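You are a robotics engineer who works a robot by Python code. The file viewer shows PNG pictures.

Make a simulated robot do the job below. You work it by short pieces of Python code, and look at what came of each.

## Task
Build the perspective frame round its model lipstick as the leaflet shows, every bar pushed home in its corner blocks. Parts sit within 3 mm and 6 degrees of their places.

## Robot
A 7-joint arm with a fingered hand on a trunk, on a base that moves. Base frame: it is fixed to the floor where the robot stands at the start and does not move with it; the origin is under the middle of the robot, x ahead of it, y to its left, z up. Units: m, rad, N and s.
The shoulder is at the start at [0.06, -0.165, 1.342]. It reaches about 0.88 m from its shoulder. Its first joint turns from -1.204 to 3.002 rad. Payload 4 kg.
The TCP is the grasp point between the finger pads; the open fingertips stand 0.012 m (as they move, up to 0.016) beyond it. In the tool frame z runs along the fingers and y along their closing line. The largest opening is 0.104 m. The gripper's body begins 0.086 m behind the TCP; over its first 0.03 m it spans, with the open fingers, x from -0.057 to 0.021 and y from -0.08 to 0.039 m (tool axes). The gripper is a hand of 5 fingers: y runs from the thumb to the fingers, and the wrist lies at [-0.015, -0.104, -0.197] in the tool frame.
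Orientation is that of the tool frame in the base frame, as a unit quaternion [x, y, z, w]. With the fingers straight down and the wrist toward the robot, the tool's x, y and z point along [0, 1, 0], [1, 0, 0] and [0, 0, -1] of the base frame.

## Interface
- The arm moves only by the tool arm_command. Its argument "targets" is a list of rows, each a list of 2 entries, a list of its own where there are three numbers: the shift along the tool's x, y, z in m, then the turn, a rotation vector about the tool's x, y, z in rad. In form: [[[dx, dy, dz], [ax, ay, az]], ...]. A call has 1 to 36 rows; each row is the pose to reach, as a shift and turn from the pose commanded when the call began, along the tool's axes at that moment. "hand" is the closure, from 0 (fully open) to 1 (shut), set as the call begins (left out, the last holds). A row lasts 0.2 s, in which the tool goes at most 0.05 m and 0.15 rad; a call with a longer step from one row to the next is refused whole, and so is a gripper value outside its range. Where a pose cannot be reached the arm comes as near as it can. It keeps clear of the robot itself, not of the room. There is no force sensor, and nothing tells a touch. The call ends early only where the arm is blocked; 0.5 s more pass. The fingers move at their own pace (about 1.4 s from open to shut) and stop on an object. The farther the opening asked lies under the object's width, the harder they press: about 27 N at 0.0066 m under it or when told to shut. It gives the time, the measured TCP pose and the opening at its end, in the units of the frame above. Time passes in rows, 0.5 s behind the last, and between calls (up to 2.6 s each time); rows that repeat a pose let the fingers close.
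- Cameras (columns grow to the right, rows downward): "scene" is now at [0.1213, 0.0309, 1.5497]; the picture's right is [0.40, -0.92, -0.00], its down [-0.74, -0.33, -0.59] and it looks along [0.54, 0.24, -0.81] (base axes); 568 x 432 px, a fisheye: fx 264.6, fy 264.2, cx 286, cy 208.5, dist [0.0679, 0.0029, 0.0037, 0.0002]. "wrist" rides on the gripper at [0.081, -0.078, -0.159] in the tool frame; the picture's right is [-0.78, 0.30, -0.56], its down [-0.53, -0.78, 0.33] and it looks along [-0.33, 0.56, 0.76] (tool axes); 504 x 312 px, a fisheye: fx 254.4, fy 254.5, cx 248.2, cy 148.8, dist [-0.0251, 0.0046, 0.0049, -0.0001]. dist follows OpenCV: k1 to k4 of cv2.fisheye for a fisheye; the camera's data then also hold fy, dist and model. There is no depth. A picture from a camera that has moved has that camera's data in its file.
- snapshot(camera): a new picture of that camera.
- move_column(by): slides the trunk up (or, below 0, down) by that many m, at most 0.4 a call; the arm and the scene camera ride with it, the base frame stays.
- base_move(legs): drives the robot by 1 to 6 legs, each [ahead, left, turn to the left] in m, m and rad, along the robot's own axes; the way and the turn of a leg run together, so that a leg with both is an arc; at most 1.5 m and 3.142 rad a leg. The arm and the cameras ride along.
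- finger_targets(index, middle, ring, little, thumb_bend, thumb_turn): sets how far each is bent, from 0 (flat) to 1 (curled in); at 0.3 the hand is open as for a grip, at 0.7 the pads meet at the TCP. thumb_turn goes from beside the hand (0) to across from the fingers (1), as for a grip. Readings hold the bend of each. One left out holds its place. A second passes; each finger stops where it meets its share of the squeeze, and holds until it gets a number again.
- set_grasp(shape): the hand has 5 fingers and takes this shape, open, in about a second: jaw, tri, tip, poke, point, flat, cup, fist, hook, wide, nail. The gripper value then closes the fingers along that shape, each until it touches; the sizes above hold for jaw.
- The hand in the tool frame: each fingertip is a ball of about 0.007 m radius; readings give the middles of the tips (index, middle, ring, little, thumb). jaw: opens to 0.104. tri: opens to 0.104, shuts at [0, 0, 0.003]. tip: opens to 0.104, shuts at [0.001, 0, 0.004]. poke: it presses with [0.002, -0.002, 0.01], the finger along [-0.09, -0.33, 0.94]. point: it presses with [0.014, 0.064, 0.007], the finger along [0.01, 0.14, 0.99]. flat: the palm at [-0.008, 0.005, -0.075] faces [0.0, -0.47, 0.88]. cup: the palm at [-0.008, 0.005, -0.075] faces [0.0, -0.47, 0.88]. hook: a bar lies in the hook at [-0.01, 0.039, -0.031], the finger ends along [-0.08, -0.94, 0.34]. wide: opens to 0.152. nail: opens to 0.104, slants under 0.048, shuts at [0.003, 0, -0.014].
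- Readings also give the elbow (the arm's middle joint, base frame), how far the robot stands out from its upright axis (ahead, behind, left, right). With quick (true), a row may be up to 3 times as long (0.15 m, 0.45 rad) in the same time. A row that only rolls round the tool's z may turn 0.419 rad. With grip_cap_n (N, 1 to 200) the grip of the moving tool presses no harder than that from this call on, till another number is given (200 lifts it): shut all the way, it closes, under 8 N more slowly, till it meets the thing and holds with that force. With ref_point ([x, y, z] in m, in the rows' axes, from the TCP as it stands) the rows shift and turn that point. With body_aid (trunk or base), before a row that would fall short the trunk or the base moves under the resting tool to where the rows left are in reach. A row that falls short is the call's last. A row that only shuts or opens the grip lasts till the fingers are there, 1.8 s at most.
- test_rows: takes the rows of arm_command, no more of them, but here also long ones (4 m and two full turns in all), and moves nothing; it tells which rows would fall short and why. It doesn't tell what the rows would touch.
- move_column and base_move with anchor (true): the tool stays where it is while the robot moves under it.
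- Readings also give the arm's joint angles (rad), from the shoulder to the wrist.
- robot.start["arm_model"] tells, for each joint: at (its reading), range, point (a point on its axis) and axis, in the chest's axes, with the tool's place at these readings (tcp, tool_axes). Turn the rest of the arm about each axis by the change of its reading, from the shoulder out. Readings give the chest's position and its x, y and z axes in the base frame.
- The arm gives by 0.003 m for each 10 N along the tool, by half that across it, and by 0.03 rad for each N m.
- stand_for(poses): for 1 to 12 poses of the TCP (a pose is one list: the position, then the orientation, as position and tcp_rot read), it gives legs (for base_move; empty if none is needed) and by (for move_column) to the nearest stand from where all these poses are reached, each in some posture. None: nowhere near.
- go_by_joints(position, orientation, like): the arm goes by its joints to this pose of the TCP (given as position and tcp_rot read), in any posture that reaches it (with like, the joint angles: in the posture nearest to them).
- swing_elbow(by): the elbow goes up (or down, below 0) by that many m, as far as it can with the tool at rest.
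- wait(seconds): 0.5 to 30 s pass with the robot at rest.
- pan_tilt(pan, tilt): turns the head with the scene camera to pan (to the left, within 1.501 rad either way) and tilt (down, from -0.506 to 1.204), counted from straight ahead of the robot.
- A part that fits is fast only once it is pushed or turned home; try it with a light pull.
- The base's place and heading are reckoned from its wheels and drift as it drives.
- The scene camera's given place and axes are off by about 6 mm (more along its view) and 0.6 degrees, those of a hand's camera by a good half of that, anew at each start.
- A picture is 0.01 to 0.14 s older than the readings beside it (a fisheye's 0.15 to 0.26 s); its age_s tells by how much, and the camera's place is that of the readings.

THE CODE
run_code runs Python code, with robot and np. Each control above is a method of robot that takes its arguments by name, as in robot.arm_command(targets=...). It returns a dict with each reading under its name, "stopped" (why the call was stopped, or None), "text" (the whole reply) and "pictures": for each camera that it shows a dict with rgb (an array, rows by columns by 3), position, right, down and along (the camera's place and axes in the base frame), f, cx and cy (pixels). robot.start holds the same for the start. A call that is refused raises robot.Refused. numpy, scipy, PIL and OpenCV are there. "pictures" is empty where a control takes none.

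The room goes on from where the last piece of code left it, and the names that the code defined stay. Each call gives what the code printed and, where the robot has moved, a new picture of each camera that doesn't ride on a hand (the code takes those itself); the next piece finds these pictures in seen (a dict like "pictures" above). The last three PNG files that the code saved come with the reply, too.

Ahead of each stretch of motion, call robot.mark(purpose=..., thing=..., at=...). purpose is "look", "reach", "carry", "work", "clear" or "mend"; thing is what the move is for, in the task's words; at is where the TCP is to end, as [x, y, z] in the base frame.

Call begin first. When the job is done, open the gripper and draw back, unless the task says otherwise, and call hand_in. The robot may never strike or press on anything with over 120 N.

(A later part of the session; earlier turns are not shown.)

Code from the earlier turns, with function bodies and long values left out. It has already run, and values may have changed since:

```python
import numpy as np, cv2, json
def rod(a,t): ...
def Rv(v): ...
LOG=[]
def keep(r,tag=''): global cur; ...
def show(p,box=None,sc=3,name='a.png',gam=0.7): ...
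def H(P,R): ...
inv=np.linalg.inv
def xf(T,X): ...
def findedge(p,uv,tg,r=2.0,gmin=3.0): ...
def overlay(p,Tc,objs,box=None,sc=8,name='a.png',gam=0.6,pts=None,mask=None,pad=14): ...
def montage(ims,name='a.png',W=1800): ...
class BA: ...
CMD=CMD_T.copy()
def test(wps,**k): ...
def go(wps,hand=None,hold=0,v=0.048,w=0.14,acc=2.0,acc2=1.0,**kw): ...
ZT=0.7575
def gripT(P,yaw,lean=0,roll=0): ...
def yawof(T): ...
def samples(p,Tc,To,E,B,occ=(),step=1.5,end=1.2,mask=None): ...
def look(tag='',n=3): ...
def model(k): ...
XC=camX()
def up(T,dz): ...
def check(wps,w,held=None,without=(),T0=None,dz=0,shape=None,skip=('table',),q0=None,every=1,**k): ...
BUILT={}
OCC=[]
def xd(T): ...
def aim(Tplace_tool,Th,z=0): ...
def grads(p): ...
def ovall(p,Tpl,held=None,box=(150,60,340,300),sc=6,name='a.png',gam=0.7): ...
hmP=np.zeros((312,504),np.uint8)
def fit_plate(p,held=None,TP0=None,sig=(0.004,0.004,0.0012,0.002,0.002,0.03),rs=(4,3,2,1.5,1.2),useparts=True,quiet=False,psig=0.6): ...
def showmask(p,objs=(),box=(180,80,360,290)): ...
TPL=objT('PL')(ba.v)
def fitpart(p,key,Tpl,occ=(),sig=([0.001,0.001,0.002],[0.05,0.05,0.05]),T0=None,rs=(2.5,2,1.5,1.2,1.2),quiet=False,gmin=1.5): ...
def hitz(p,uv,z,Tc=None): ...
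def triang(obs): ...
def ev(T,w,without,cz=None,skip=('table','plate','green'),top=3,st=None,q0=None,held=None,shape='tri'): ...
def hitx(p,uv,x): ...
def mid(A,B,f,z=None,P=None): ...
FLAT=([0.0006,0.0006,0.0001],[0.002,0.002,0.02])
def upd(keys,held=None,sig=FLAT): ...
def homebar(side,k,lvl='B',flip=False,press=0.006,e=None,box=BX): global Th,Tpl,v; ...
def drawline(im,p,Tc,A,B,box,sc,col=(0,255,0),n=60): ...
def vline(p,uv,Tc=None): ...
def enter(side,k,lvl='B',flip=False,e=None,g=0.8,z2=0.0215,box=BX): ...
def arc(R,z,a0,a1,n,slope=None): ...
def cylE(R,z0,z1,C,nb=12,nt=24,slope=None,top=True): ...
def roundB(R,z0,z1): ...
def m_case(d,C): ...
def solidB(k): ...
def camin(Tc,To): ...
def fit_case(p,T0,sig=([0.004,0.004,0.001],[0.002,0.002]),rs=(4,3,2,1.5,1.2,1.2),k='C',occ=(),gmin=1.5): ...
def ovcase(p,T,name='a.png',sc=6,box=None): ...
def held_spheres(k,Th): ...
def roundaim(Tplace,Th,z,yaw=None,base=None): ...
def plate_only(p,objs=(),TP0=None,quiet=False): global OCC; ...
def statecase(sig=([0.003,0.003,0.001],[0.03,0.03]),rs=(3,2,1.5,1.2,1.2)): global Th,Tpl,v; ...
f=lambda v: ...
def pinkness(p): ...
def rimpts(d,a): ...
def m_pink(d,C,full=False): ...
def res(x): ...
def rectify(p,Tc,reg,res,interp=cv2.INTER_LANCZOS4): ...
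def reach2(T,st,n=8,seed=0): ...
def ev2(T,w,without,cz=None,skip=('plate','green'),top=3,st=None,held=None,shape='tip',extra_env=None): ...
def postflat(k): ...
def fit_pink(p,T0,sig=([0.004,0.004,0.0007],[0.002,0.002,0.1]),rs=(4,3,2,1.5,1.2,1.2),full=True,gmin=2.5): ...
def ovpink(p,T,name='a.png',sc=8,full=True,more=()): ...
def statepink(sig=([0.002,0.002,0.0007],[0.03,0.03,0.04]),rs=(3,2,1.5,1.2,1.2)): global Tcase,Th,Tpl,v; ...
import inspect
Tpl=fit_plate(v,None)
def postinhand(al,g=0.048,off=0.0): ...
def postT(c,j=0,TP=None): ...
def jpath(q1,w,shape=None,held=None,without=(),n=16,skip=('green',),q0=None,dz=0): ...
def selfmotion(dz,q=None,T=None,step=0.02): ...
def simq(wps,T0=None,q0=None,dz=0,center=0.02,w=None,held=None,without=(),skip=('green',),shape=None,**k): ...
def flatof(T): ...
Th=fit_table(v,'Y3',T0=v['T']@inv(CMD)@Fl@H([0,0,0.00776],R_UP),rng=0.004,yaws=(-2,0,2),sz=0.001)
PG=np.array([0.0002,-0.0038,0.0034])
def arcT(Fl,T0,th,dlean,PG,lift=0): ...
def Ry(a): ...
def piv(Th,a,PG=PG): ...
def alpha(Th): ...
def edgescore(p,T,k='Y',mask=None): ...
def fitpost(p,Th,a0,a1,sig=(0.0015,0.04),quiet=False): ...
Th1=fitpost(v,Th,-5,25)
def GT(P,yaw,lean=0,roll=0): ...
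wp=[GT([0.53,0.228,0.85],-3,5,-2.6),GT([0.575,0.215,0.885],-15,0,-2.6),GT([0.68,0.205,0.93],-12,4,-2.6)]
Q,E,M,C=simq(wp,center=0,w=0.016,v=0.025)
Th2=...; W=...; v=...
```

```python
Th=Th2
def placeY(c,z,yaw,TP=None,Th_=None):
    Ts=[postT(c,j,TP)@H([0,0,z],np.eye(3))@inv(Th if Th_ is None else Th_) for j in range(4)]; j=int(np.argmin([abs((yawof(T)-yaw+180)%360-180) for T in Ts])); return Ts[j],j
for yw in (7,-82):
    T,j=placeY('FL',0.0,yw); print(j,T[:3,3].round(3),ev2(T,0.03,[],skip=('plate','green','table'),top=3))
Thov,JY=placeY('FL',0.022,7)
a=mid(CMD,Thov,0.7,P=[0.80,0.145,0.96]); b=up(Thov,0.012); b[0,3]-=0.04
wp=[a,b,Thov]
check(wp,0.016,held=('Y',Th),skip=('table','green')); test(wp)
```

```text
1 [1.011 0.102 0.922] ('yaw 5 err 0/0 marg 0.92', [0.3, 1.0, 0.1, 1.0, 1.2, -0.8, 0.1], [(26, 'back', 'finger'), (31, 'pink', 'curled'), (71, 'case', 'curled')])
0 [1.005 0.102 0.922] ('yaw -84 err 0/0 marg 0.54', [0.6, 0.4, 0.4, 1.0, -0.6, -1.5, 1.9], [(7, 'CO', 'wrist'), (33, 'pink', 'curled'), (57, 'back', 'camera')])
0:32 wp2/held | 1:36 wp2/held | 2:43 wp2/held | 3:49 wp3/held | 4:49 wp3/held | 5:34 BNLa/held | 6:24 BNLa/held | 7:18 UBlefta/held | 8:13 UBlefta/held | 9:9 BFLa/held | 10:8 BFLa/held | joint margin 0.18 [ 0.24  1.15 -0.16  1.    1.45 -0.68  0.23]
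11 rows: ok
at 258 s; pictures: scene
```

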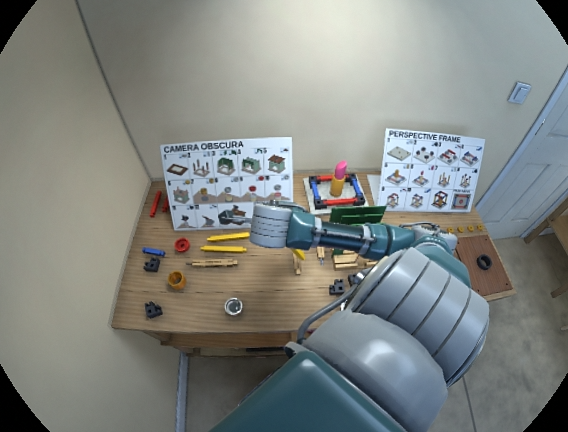

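```python
robot.mark(purpose='carry',thing='first yellow post to the far-left corner block',at=placeY('FL',0,7)[0][:3,3].tolist())
go(wp,hand=1.0,grip_cap_n=10,hold=1); print(cur['fingertips'])
v=look('post FL',n=6)
print(type(hmP), getattr(hmP,'shape',None))
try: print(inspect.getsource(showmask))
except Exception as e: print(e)
im=np.array(show(v,(150,100,350,290),6,None,0.7)); m=hmP[100:290,150:350] if hasattr(hmP,'shape') else None
from PIL import Image
if m is not None:
    M=cv2.resize(m.astype(np.uint8),(im.shape[1],im.shape[0]),interpolation=cv2.INTER_NEAREST); ed=cv2.morphologyEx(M,cv2.MORPH_GRADIENT,np.ones((3,3)))>0; im[ed]=[255,0,0]
Image.fromarray(im).save('a.png'); show(v,name='b.png',sc=3)
```

```text
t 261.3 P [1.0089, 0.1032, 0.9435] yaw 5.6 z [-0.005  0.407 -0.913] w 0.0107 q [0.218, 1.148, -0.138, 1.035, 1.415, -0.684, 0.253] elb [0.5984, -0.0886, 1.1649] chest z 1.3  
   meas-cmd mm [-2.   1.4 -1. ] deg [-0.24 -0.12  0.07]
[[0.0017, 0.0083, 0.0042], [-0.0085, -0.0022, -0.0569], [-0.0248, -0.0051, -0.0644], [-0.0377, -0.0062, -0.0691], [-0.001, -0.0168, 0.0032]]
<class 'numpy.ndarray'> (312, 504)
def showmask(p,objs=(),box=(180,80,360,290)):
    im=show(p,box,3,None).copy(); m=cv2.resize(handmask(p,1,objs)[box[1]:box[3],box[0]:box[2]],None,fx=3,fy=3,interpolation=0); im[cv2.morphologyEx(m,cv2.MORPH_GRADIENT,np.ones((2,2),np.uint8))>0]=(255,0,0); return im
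at 261 s; pictures: scene, a.png, b.png
```

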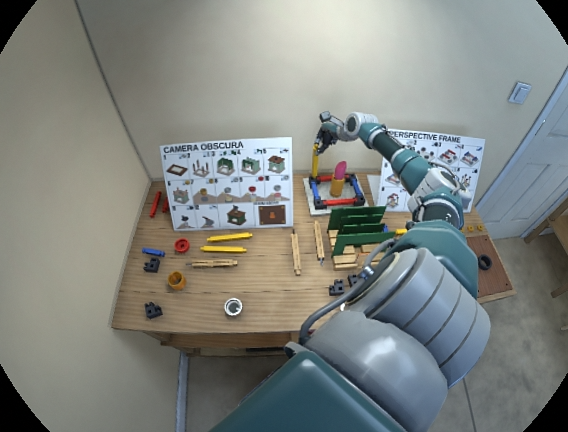

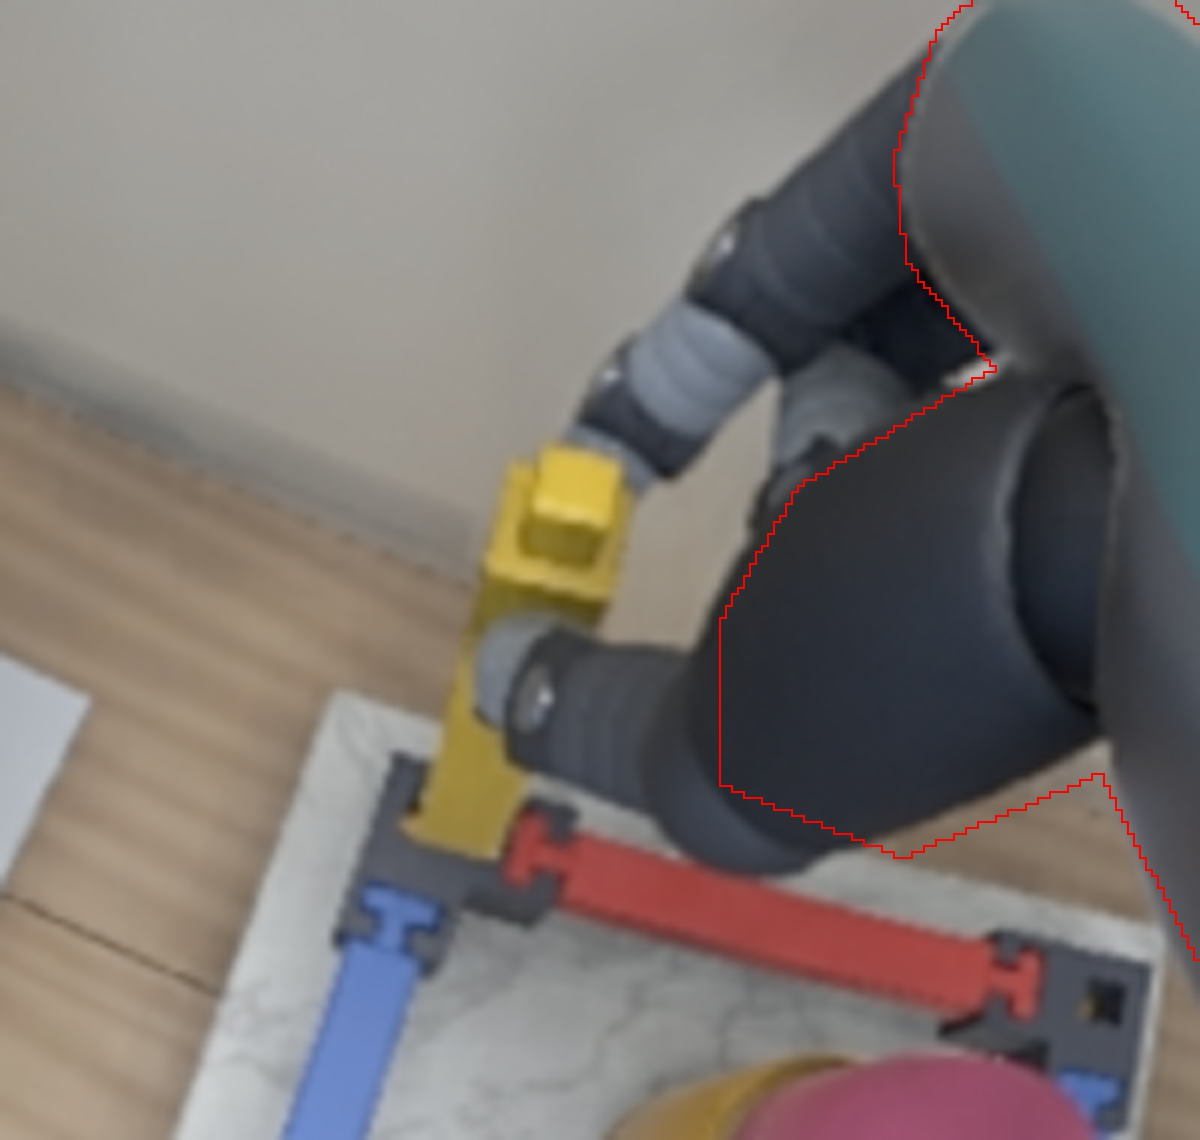

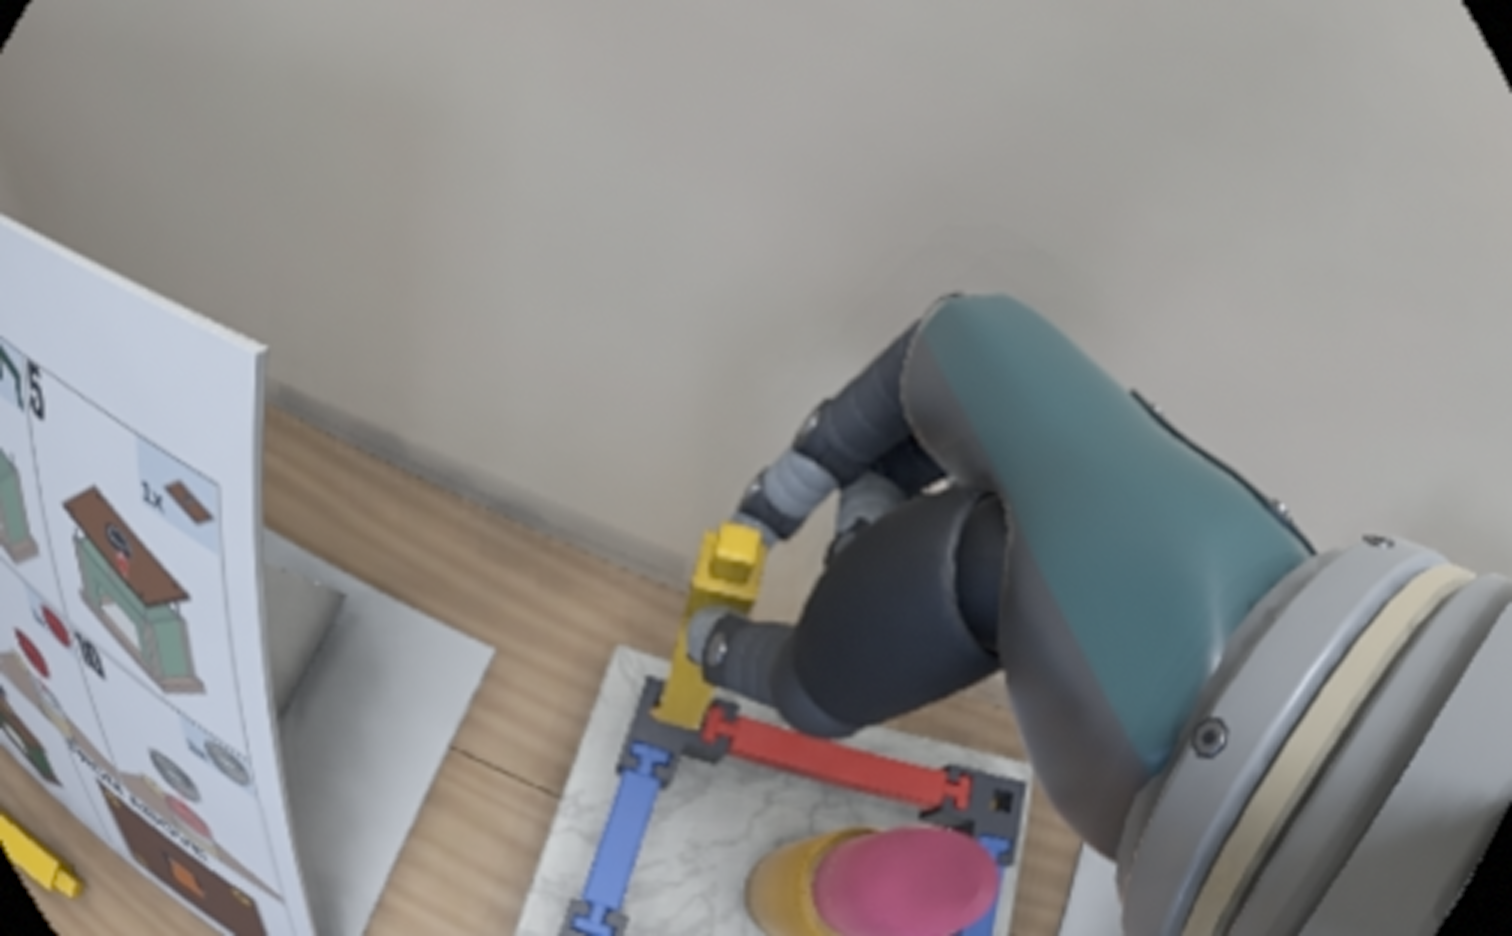

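```python
def postfit_state(p,c,j,a=(-3,3),sig=(0.001,0.03),box=(190,165,290,275),updb=True):
    global Th,Tpl
    Th=fitpost(p,Th,a[0],a[1],sig=sig); Tpl=fit_plate(p,('Y',Th))
    if updb: Tb=fitpart(p,'B'+c,Tpl,[(Th,model('Y')[1])],sig=FLAT)
    Tq=postT(c,j,Tpl); D=inv(Tq)@Th; ft=(xf(D,np.array([[0,0,-0.0763],[0,0,0.0763]]))-[[0,0,-0.0763],[0,0,0.0763]])*1e3
    print('>> post in its place frame',xd(D),'foot',ft[0].round(2),'top',ft[1].round(2),'alpha %.1f'%alpha(Th))
    montage([ovall(p,Tpl,('Y',Th),box=box,sc=8,name=None),show(p,box,8,None,0.7)],'a.png'); return ft[0],xd(D)
ft,e=postfit_state(v,'FL',JY)
```

```text
pivot -2.0 then mm [ 0.2 -0.7  0.4] deg [-0.67  0.14  3.69] sd [0.05 0.34 0.69] [0.11 0.08 0.49] [(171, 175, 0.23)] alpha 64.0 pinch in post [ 1.5 -0.6 52.8]
plate moved mm [-1.1  1.4 -0.5] deg [-0.   -0.02 -0.01] sd [0.08 0.08 0.32] tex 121 0.1 [(143, 143, 0.21), (92, 97, 0.27), (108, 132, 0.3), (30, 31, 0.46), None, (139, 140, 0.25), None, (123, 123, 0.48), (29, 58, 0.28)]
BFL vs BUILT [ 0.1  -0.11  0.   -0.01  0.01  0.65] sd [0.14 0.13 0.1 ] [0.11 0.11 0.32] [(109, 113, 0.32)]
>> post in its place frame [ 2.35 -2.69 21.7  -0.77 -2.09  3.66] foot [ 5.15 -3.62 21.75] top [-0.46 -1.76 21.64] alpha 64.0
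at 261 s; pictures: a.png
```

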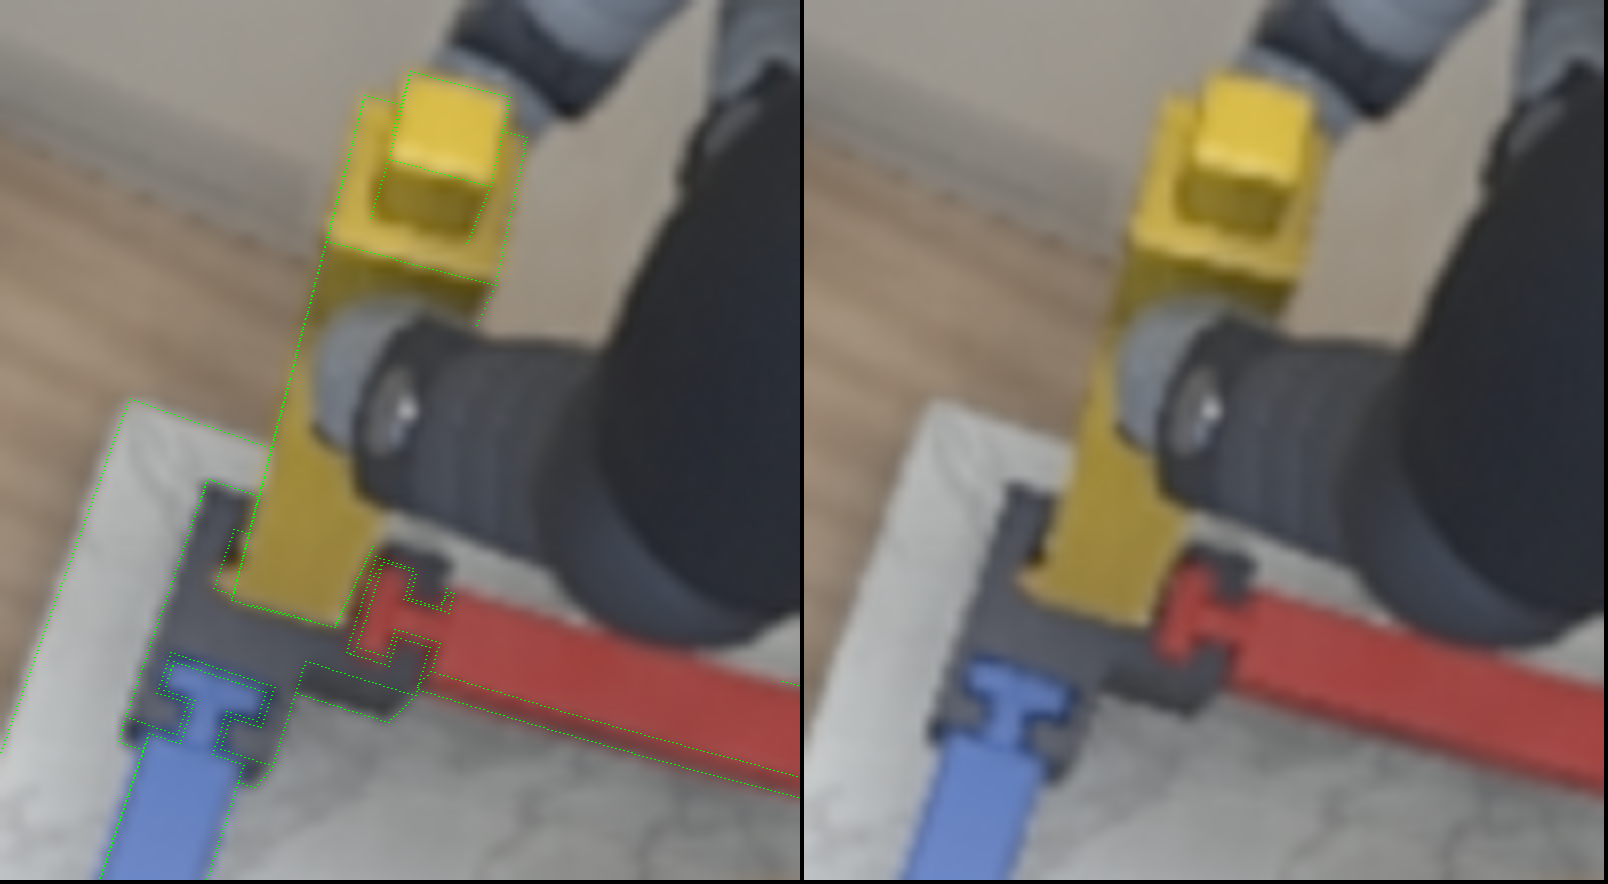

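```python
go([aim(postT('FL',JY,Tpl),Th,0.014)],v=0.006,w=0.04,acc=1,acc2=0.5,hold=1)
v=look('post FL',n=6); ft,e=postfit_state(v,'FL',JY,a=(-2,2))
```

```text
t 262.6 P [1.0094, 0.1014, 0.9357] yaw 1.6 z [ 0.027  0.447 -0.894] w 0.0107 q [0.18, 1.138, -0.127, 1.049, 1.384, -0.625, 0.353] elb [0.5935, -0.0928, 1.1602] chest z 1.3  
   meas-cmd mm [-3.3 -0.7 -1. ] deg [ 0.14  0.16 -0.18]
pivot -1.0 then mm [-0.  -0.3  0.6] deg [0.09 0.81 0.74] sd [0.05 0.34 0.68] [0.11 0.07 0.49] [(177, 177, 0.24)] alpha 63.8 pinch in post [ 1.5 -0.3 52.2]
plate moved mm [-0.3  2.4 -2.3] deg [ 0.08  0.   -0.26] sd [0.08 0.08 0.33] tex 112 0.1 [(125, 126, 0.17), (91, 98, 0.38), (92, 128, 0.37), (12, 13, 0.37), None, (127, 129, 0.18), None, (117, 117, 0.43), (34, 67, 0.38)]
BFL vs BUILT [-0.28  0.48  0.01 -0.02 -0.    0.02] sd [0.15 0.14 0.1 ] [0.11 0.11 0.35] [(97, 103, 0.33)]
>> post in its place frame [ 1.07 -1.64 16.25 -0.17  0.1   0.73] foot [ 0.94 -1.87 16.25] top [ 1.21 -1.41 16.25] alpha 63.8
at 263 s; pictures: scene, a.png
```

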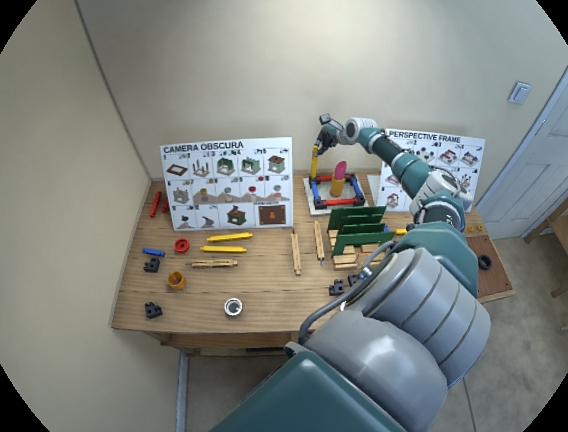

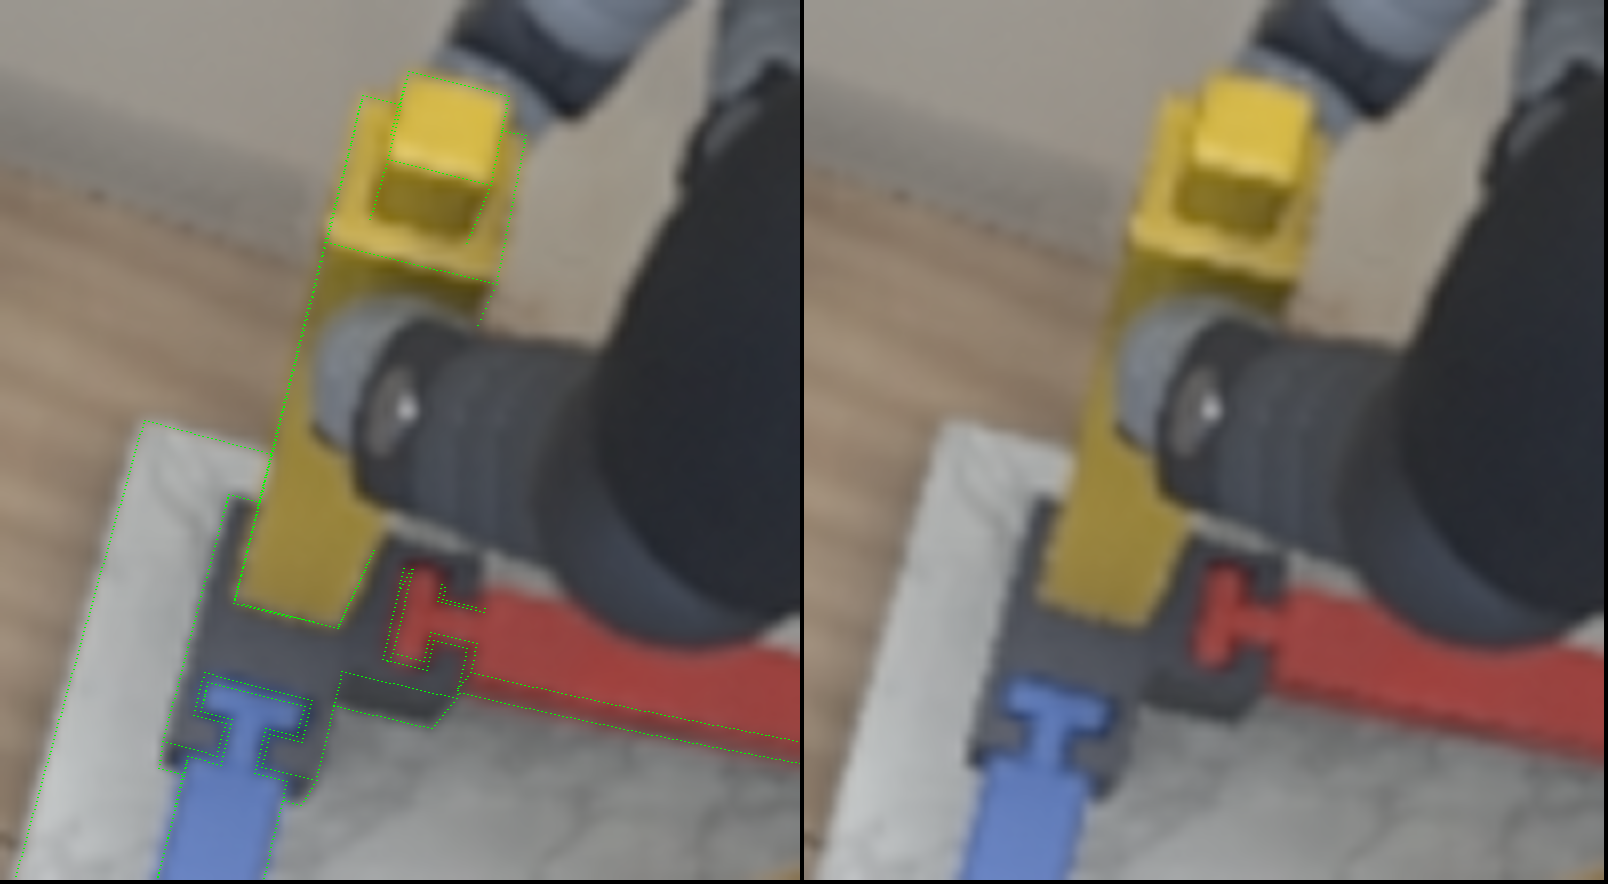

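```python
def groupfit(p,keys,occ=(),T0=None,sig=([0.003,0.003,0.0004],[0.001,0.001,0.02]),rs=(3,2,1.5,1.2,1.2),at=None,quiet=False,gmin=1.5):
    """rigid fit of built parts; T0: plate in the tool frame (default: by the arm's reading)"""
    T0=inv(p['T'])@TPL if T0 is None else T0; c=BUILT[keys[0]][:3,3] if at is None else at; T1=T0@H(c,np.eye(3))
    b=BA(); b.add('o',np.zeros(6),np.r_[sig[0],sig[1]])
    f=lambda v:H(T1[:3,3]+T1[:3,:3]@v['o'][:3],T1[:3,:3]@Rv(v['o'][3:]))@H(-c,np.eye(3))
    for key in keys:
        E,B=model(key[0])
        b.edge(p,['o'],lambda v:XC,(lambda v,key=key:f(v)@BUILT[key]),(lambda v,E=E,B=B:(E,B)),mask=hmP,gmin=gmin,
               occ=(lambda v,key=key:[(f(v)@T,model(kk[0])[1]) for kk,T in BUILT.items() if kk!=key]+[(f(v)@T,Bx) for T,Bx in OCC]+list(occ)))
    b.solve(rs)
    if not quiet: print('group mm',(b.v['o'][:3]*1e3).round(2),'deg',np.degrees(b.v['o'][3:]).round(2),'sd',(b.sd('o')[:3]*1e3).round(2),b.stats())
    return f(b.v)
def footerr(c,j,Tpl):
    D=inv(postT(c,j,Tpl))@Th; ft=(xf(D,np.array([[0,0,-0.0763],[0,0,0.0763]]))-[[0,0,-0.0763],[0,0,0.0763]])*1e3
    print('>> post in its place frame',xd(D),'foot',ft[0].round(2),'top',ft[1].round(2),'alpha %.1f'%alpha(Th)); return ft[0],xd(D)
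for keys in (['BFL'],['BFL','UBleft','RBfar'],['BFL','UBleft','RBfar','BFR']):
    Tg_=groupfit(v,keys,[(Th,model('Y')[1])]); footerr('FL',JY,Tg_)
ovall(v,Tpl,('Y',Th),box=(170,165,370,312),sc=7)
```

```text
group mm [-0.15  1.53  0.03] deg [ 0.   -0.   -0.31] sd [0.17 0.14 0.39] [(96, 103, 0.29)]
>> post in its place frame [ 0.66 -1.45 14.   -0.18  0.18  0.77] foot [ 0.42 -1.68 14.  ] top [ 0.9  -1.21 14.  ] alpha 63.8
group mm [-0.11  1.99 -0.49] deg [ 0.02  0.   -0.58] sd [0.12 0.09 0.34] [(98, 103, 0.34), (119, 119, 0.33), (154, 155, 0.22)]
>> post in its place frame [ 1.09 -1.48 14.52 -0.18  0.16  1.04] foot [ 0.88 -1.72 14.52] top [ 1.29 -1.24 14.52] alpha 63.8
group mm [-0.1   2.1  -0.74] deg [ 0.04 -0.   -0.5 ] sd [0.11 0.08 0.28] [(96, 103, 0.37), (119, 119, 0.35), (154, 155, 0.22), (82, 98, 0.6)]
>> post in its place frame [ 1.17 -1.48 14.77 -0.18  0.14  0.97] foot [ 0.98 -1.72 14.77] top [ 1.36 -1.24 14.77] alpha 63.8
at 263 s; pictures: a.png
```

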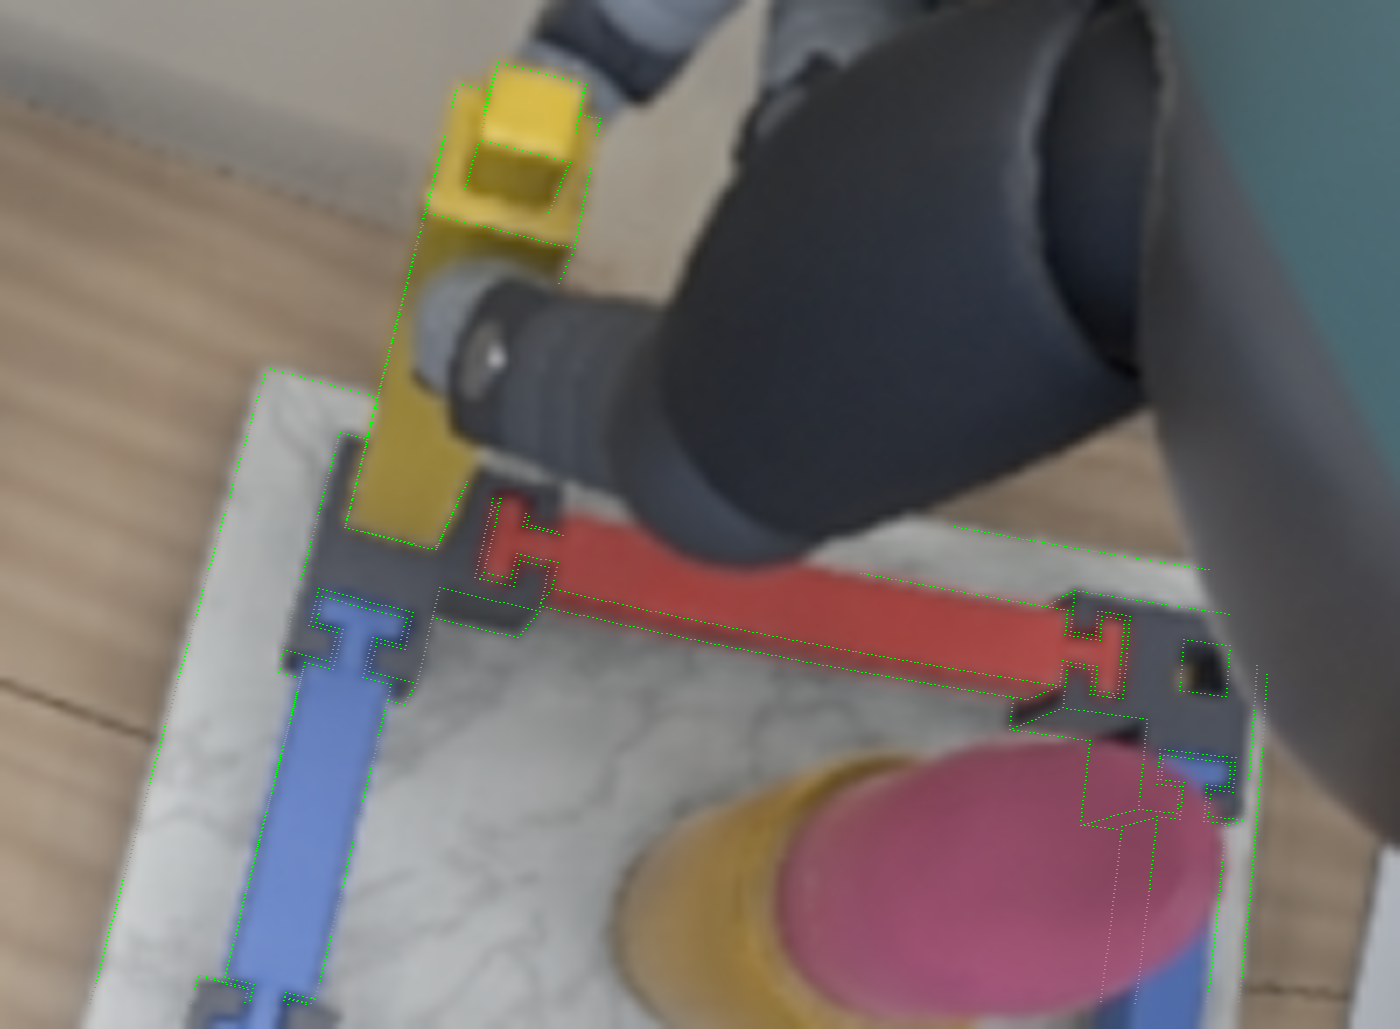

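```python
def postlook(c,j,a=(-1,1),sig=(0.0006,0.02),box=(190,165,290,275)):
    global v,Th,Tpl
    v=look('post '+c,n=6); Th=fitpost(v,Th,a[0],a[1],sig=sig); oc=[(Th,model('Y')[1])]
    Tpl=groupfit(v,['B'+c],oc,sig=([0.003,0.003,0.0004],[0.001,0.001,0.008])); r=footerr(c,j,Tpl)
    montage([ovall(v,Tpl,('Y',Th),box=box,sc=8,name=None),show(v,box,8,None,0.7)],'a.png'); return r
Tpl=groupfit(v,['BFL'],[(Th,model('Y')[1])])
go([aim(postT('FL',JY,Tpl),Th,0.0132)],v=0.002,w=0.02,acc=0.5,acc2=0.5,hold=1)
ft,e=postlook('FL',JY)
```

```text
group mm [-0.15  1.53  0.03] deg [ 0.   -0.   -0.31] sd [0.17 0.14 0.39] [(96, 103, 0.29)]
t 263.2 P [1.0116, 0.1022, 0.9355] yaw 1.2 z [ 0.038  0.438 -0.898] w 0.0107 q [0.183, 1.138, -0.138, 1.056, 1.354, -0.614, 0.382] elb [0.5935, -0.0928, 1.1602] chest z 1.3  
   meas-cmd mm [-2.2 -0.9 -0.5] deg [-0.26 -0.14  0.22]
pivot 0.0 then mm [-0.  -0.2  0. ] deg [-0.59 -0.01 -0.18] sd [0.05 0.24 0.48] [0.1  0.07 0.46] [(176, 179, 0.21)] alpha 63.7 pinch in post [ 1.6 -0.1 52.1]
group mm [ 0.1  -0.1   0.02] deg [ 0.   -0.01  0.19] sd [0.15 0.11 0.39] [(125, 129, 0.27)]
>> post in its place frame [-1.17 -0.85 14.04 -0.37 -0.45 -0.26] foot [-0.57 -1.35 14.04] top [-1.78 -0.36 14.03] alpha 63.7
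at 263 s; pictures: scene, a.png
```

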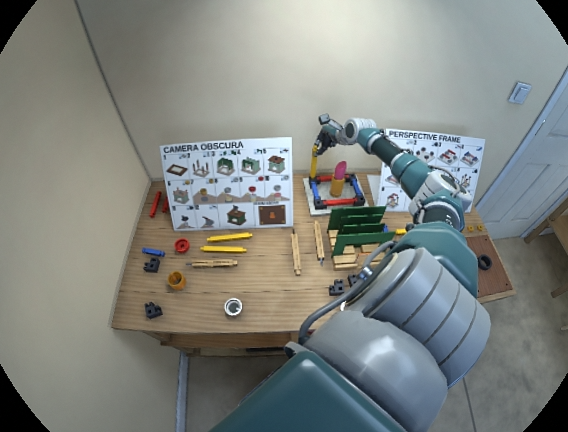

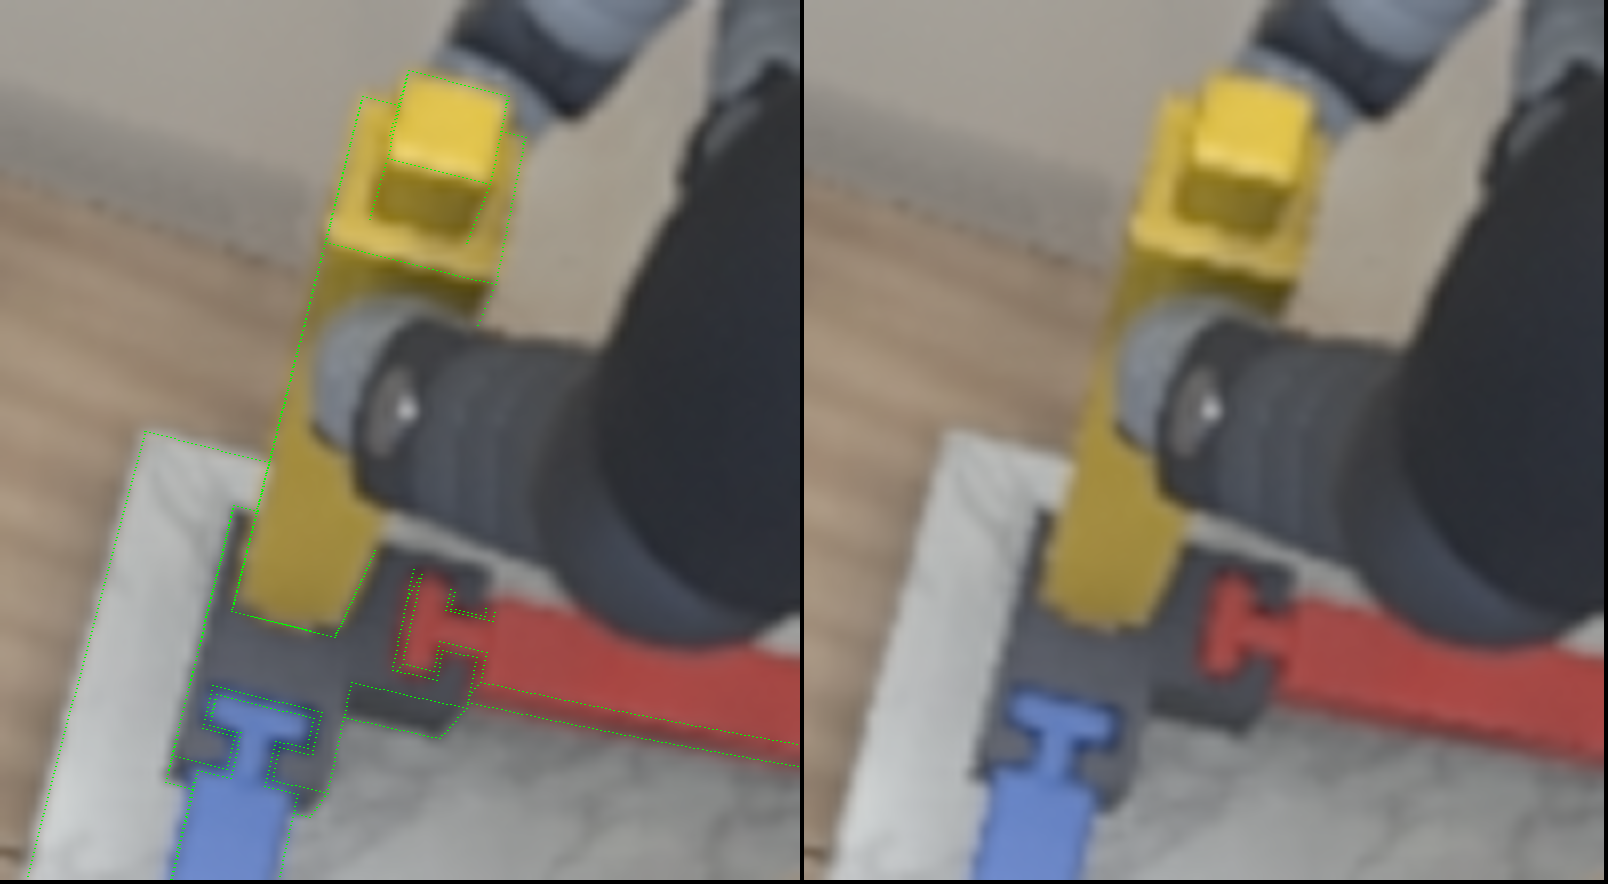

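```python
pw=[l['p'] for l in LOG if l['cam']=='wrist' and l['tag'].startswith('post FL')]
print(len(pw),[('avg' in p) for p in pw])
ims=[]
for p in pw:
    A=p.get('avg',p['rgb'].astype(np.float32)); Y=A@np.array([0.299,0.587,0.114]); Cb=A[...,2]-Y
    b=(212,222,244,252)
    r=[]
    for ch in (Y,Cb):
        c=ch[b[1]:b[3],b[0]:b[2]]; c=(c-c.min())/(c.max()-c.min())*255; r.append(cv2.resize(c.astype(np.uint8),None,fx=16,fy=16,interpolation=0))
    ims.append(np.vstack(r))
Image.fromarray(np.hstack(ims)).save('a.png')
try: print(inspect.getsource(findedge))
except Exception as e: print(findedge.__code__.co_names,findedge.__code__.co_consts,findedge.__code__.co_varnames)
```

```text
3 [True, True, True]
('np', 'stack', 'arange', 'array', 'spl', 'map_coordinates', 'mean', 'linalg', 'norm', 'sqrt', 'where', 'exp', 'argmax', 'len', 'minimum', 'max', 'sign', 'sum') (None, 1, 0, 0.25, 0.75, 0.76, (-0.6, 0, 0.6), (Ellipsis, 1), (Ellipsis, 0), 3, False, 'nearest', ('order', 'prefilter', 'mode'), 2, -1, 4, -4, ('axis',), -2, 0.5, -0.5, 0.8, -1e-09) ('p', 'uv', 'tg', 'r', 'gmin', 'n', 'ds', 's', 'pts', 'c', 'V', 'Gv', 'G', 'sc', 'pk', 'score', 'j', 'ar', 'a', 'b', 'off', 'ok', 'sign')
at 263 s; pictures: a.png
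```

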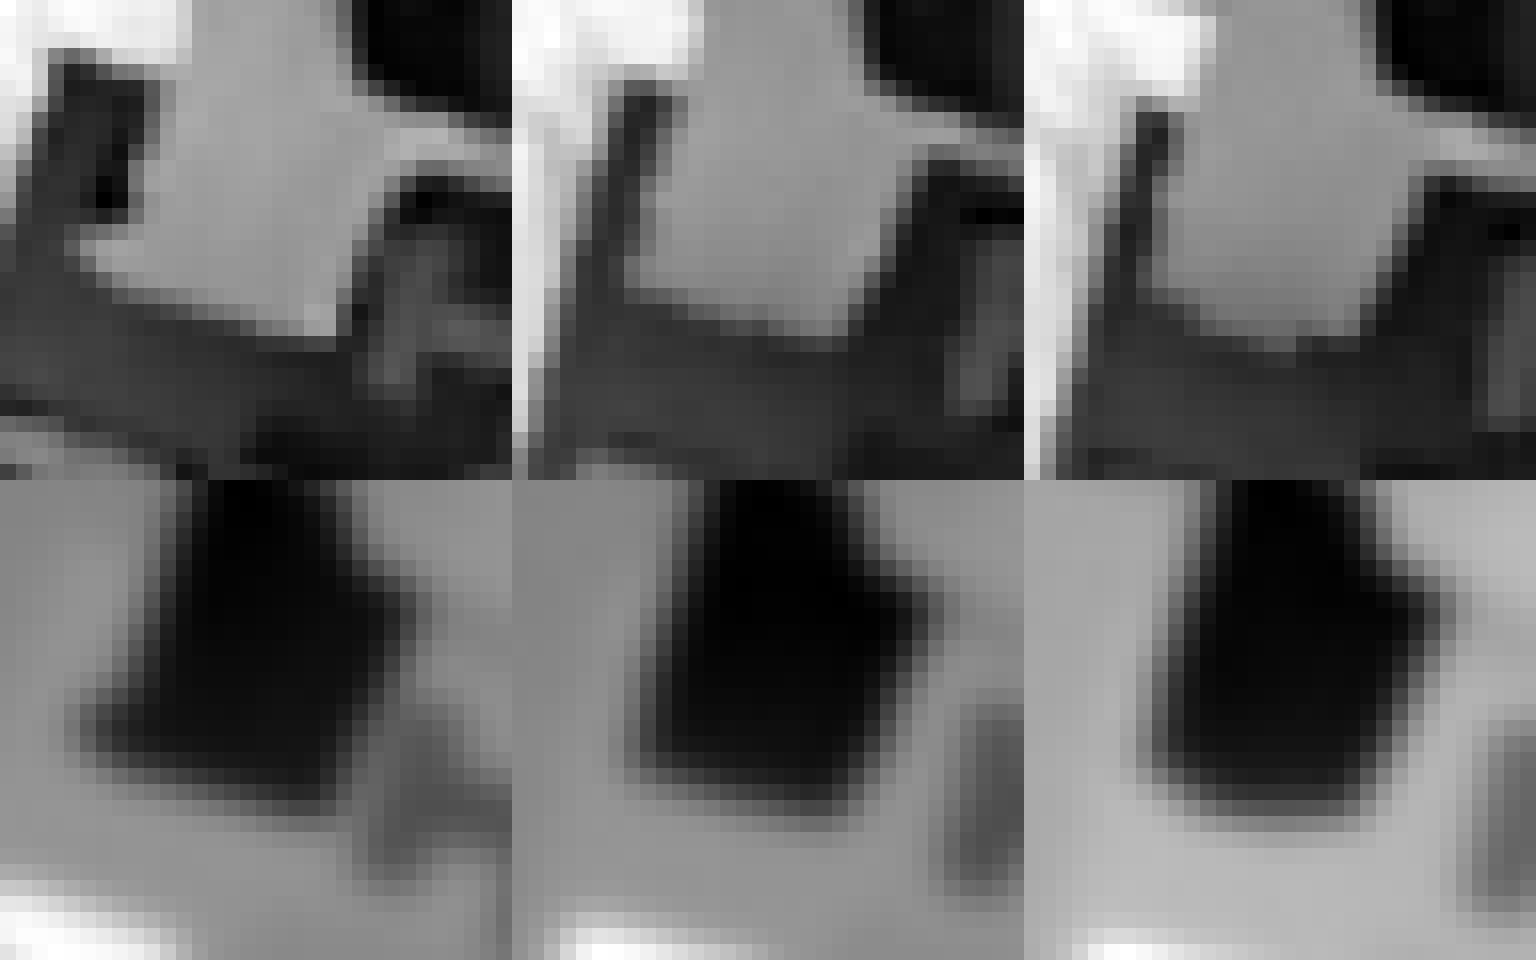

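```python
Th=fitpost(pw[1],Th,-1,1,sig=(0.0006,0.02)); Th=fitpost(pw[1],Th,0,0,sig=(0.0006,0.02))
ft,e=footerr('FL',JY,Tpl)
def postgo(c,j,ft,zs,g=0.8,v_=0.003):
    """translate only: foot over the hole, then down"""
    Tq=CMD@postT(c,j,Tpl); wp=[]
    for z in zs:
        T=CMD.copy(); T[:3,3]+=Tq[:3,:3]@np.array([-g*ft[0],-g*ft[1],z*1e3-ft[2]])/1e3; wp.append(T)
    go([(wp[0],0.002)]+[(T,v_) for T in wp[1:]],acc=0.5,acc2=0.5,hold=1)
robot.mark(purpose='work',thing='push the first yellow post into the far-left block',at=aim(postT('FL',JY,Tpl),Th,0)[:3,3].tolist())
Th0=Th.copy(); postgo('FL',JY,ft,[0.013,0.006],g=0.7)
ft,e=postlook('FL',JY,sig=(0.002,0.02))
```

```text
pivot 0.0 then mm [0.  0.1 0.2] deg [0.62 0.01 0.18] sd [0.05 0.25 0.47] [0.09 0.07 0.46] [(180, 180, 0.23)] alpha 63.8 pinch in post [ 1.6 -0.2 51.9]
pivot 0.0 then mm [-0.  -0.1  0.1] deg [ 0.02 -0.    0.03] sd [0.05 0.24 0.48] [0.09 0.07 0.46] [(181, 181, 0.22)] alpha 63.8 pinch in post [ 1.6 -0.1 51.7]
>> post in its place frame [-1.16 -0.26 14.43  0.26 -0.45 -0.05] foot [-0.56  0.09 14.43] top [-1.75 -0.61 14.42] alpha 63.8
t 264.6 P [1.0107, 0.1036, 0.9281] yaw 1.2 z [ 0.036  0.437 -0.899] w 0.0107 q [0.195, 1.119, -0.141, 1.035, 1.356, -0.607, 0.358] elb [0.5946, -0.0905, 1.1558] chest z 1.3  
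   meas-cmd mm [-3.1  0.9  0.6] deg [-0.28  0.03  0.17]
pivot 0.0 then mm [-0.  -0.2  0.5] deg [-0.27  0.09 -0.52] sd [0.06 0.45 0.89] [0.13 0.07 0.45] [(182, 182, 0.19)] alpha 63.8 pinch in post [ 1.6  0.1 51.3]
group mm [-0.53  1.44  0.09] deg [0.01 0.   0.17] sd [0.16 0.11 0.39] [(117, 123, 0.24)]
>> post in its place frame [-0.86 -0.75  7.01 -0.15 -0.29 -0.62] foot [-0.47 -0.96  7.01] top [-1.24 -0.54  7.01] alpha 63.8
at 265 s; pictures: scene, a.png
```

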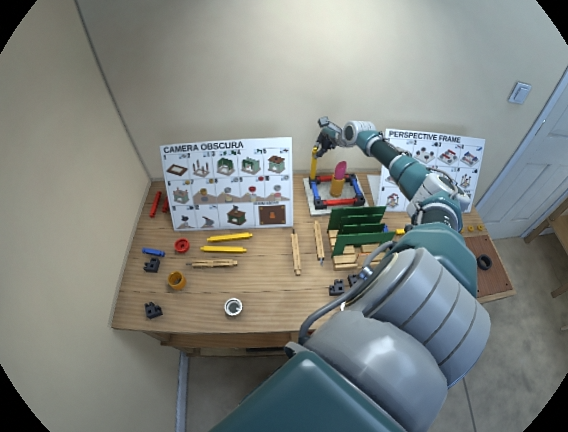

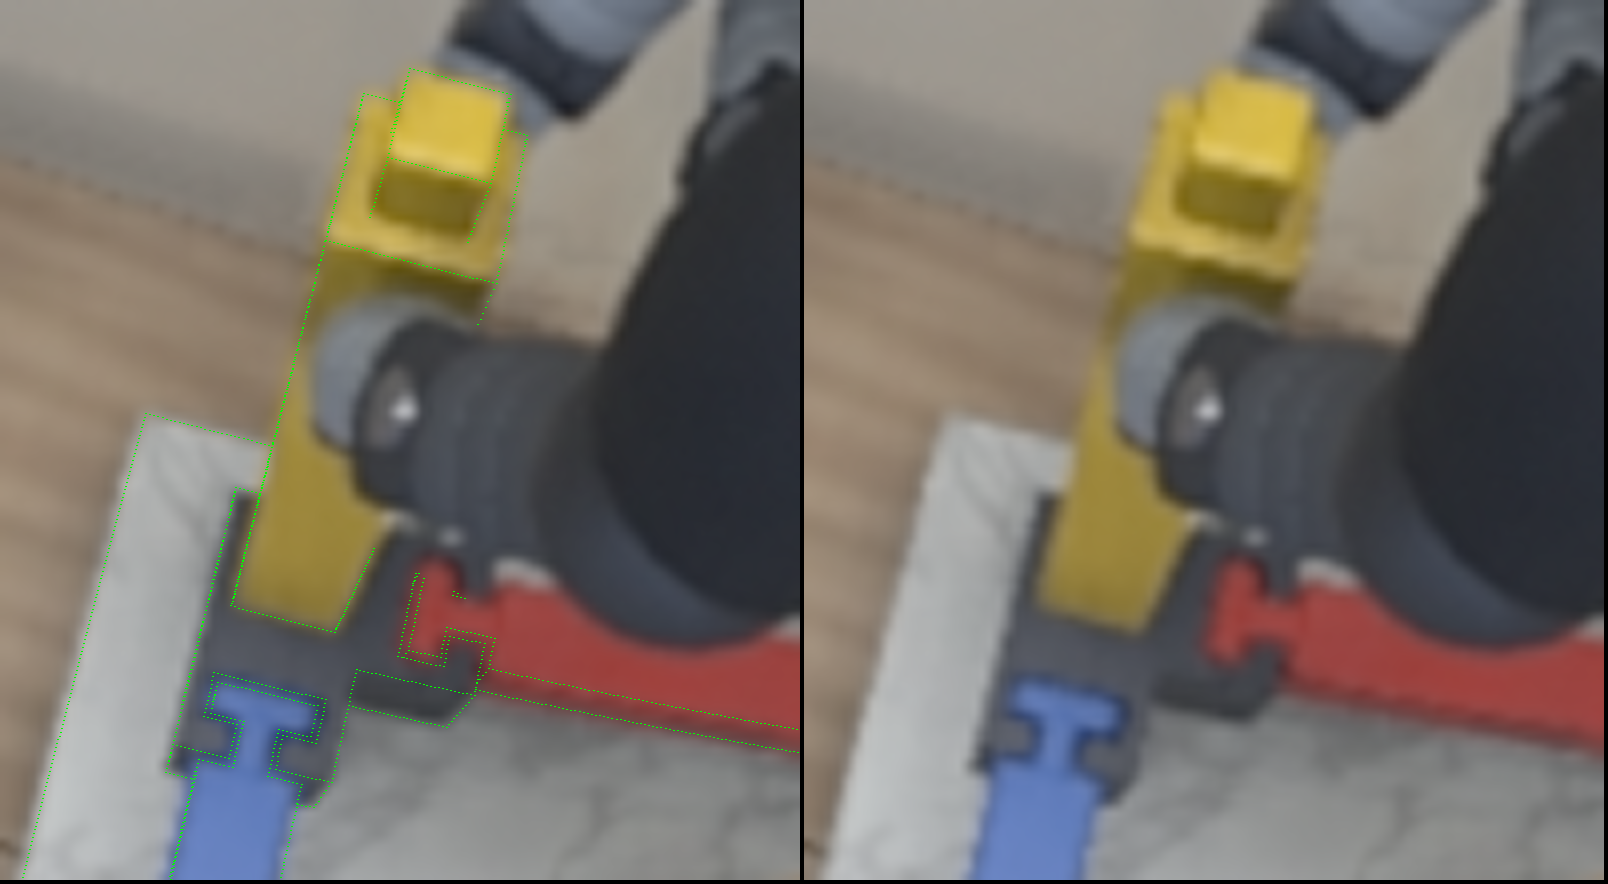

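```python
Tq=CMD@postT('FL',JY,Tpl); T1=CMD.copy(); T1[:3,3]+=Tq[:3,:3]@np.array([0.5,0.7,-5])/1e3; T2=up(T1,-0.007)
go([(T1,0.003),(T2,0.004)],acc=0.5,acc2=0.5,hold=1,hand=1.0,grip_cap_n=18); print(cur['fingertips'])
ft,e=postlook('FL',JY,sig=(0.002,0.02))
```

```text
t 266.1 P [1.0124, 0.1027, 0.9229] yaw 1.1 z [ 0.044  0.443 -0.895] w 0.0094 q [0.218, 1.096, -0.143, 0.995, 1.37, -0.602, 0.311] elb [0.5944, -0.0845, 1.152] chest z 1.2995  
   meas-cmd mm [-2.1  0.4  7.4] deg [ 0.08 -0.44  0.07]
[[0.0008, 0.008, 0.0038], [-0.0075, -0.0013, -0.0602], [-0.0249, -0.004, -0.0658], [-0.0367, -0.0045, -0.0701], [-0.0019, -0.0163, 0.0028]]
pivot 0.0 then mm [-0.3  0.2  1.4] deg [-1.23  0.22  0.18] sd [0.06 0.45 0.89] [0.13 0.07 0.46] [(185, 187, 0.22)] alpha 63.9 pinch in post [ 2.  -0.1 49.9]
group mm [-0.46  1.6   0.12] deg [0.   0.   0.03] sd [0.16 0.13 0.39] [(101, 110, 0.3)]
>> post in its place frame [ 0.    0.37  3.23 -0.93  0.19 -0.38] foot [-0.26 -0.86  3.24] top [0.26 1.6  3.22] alpha 63.9
at 266 s; pictures: scene, a.png
```

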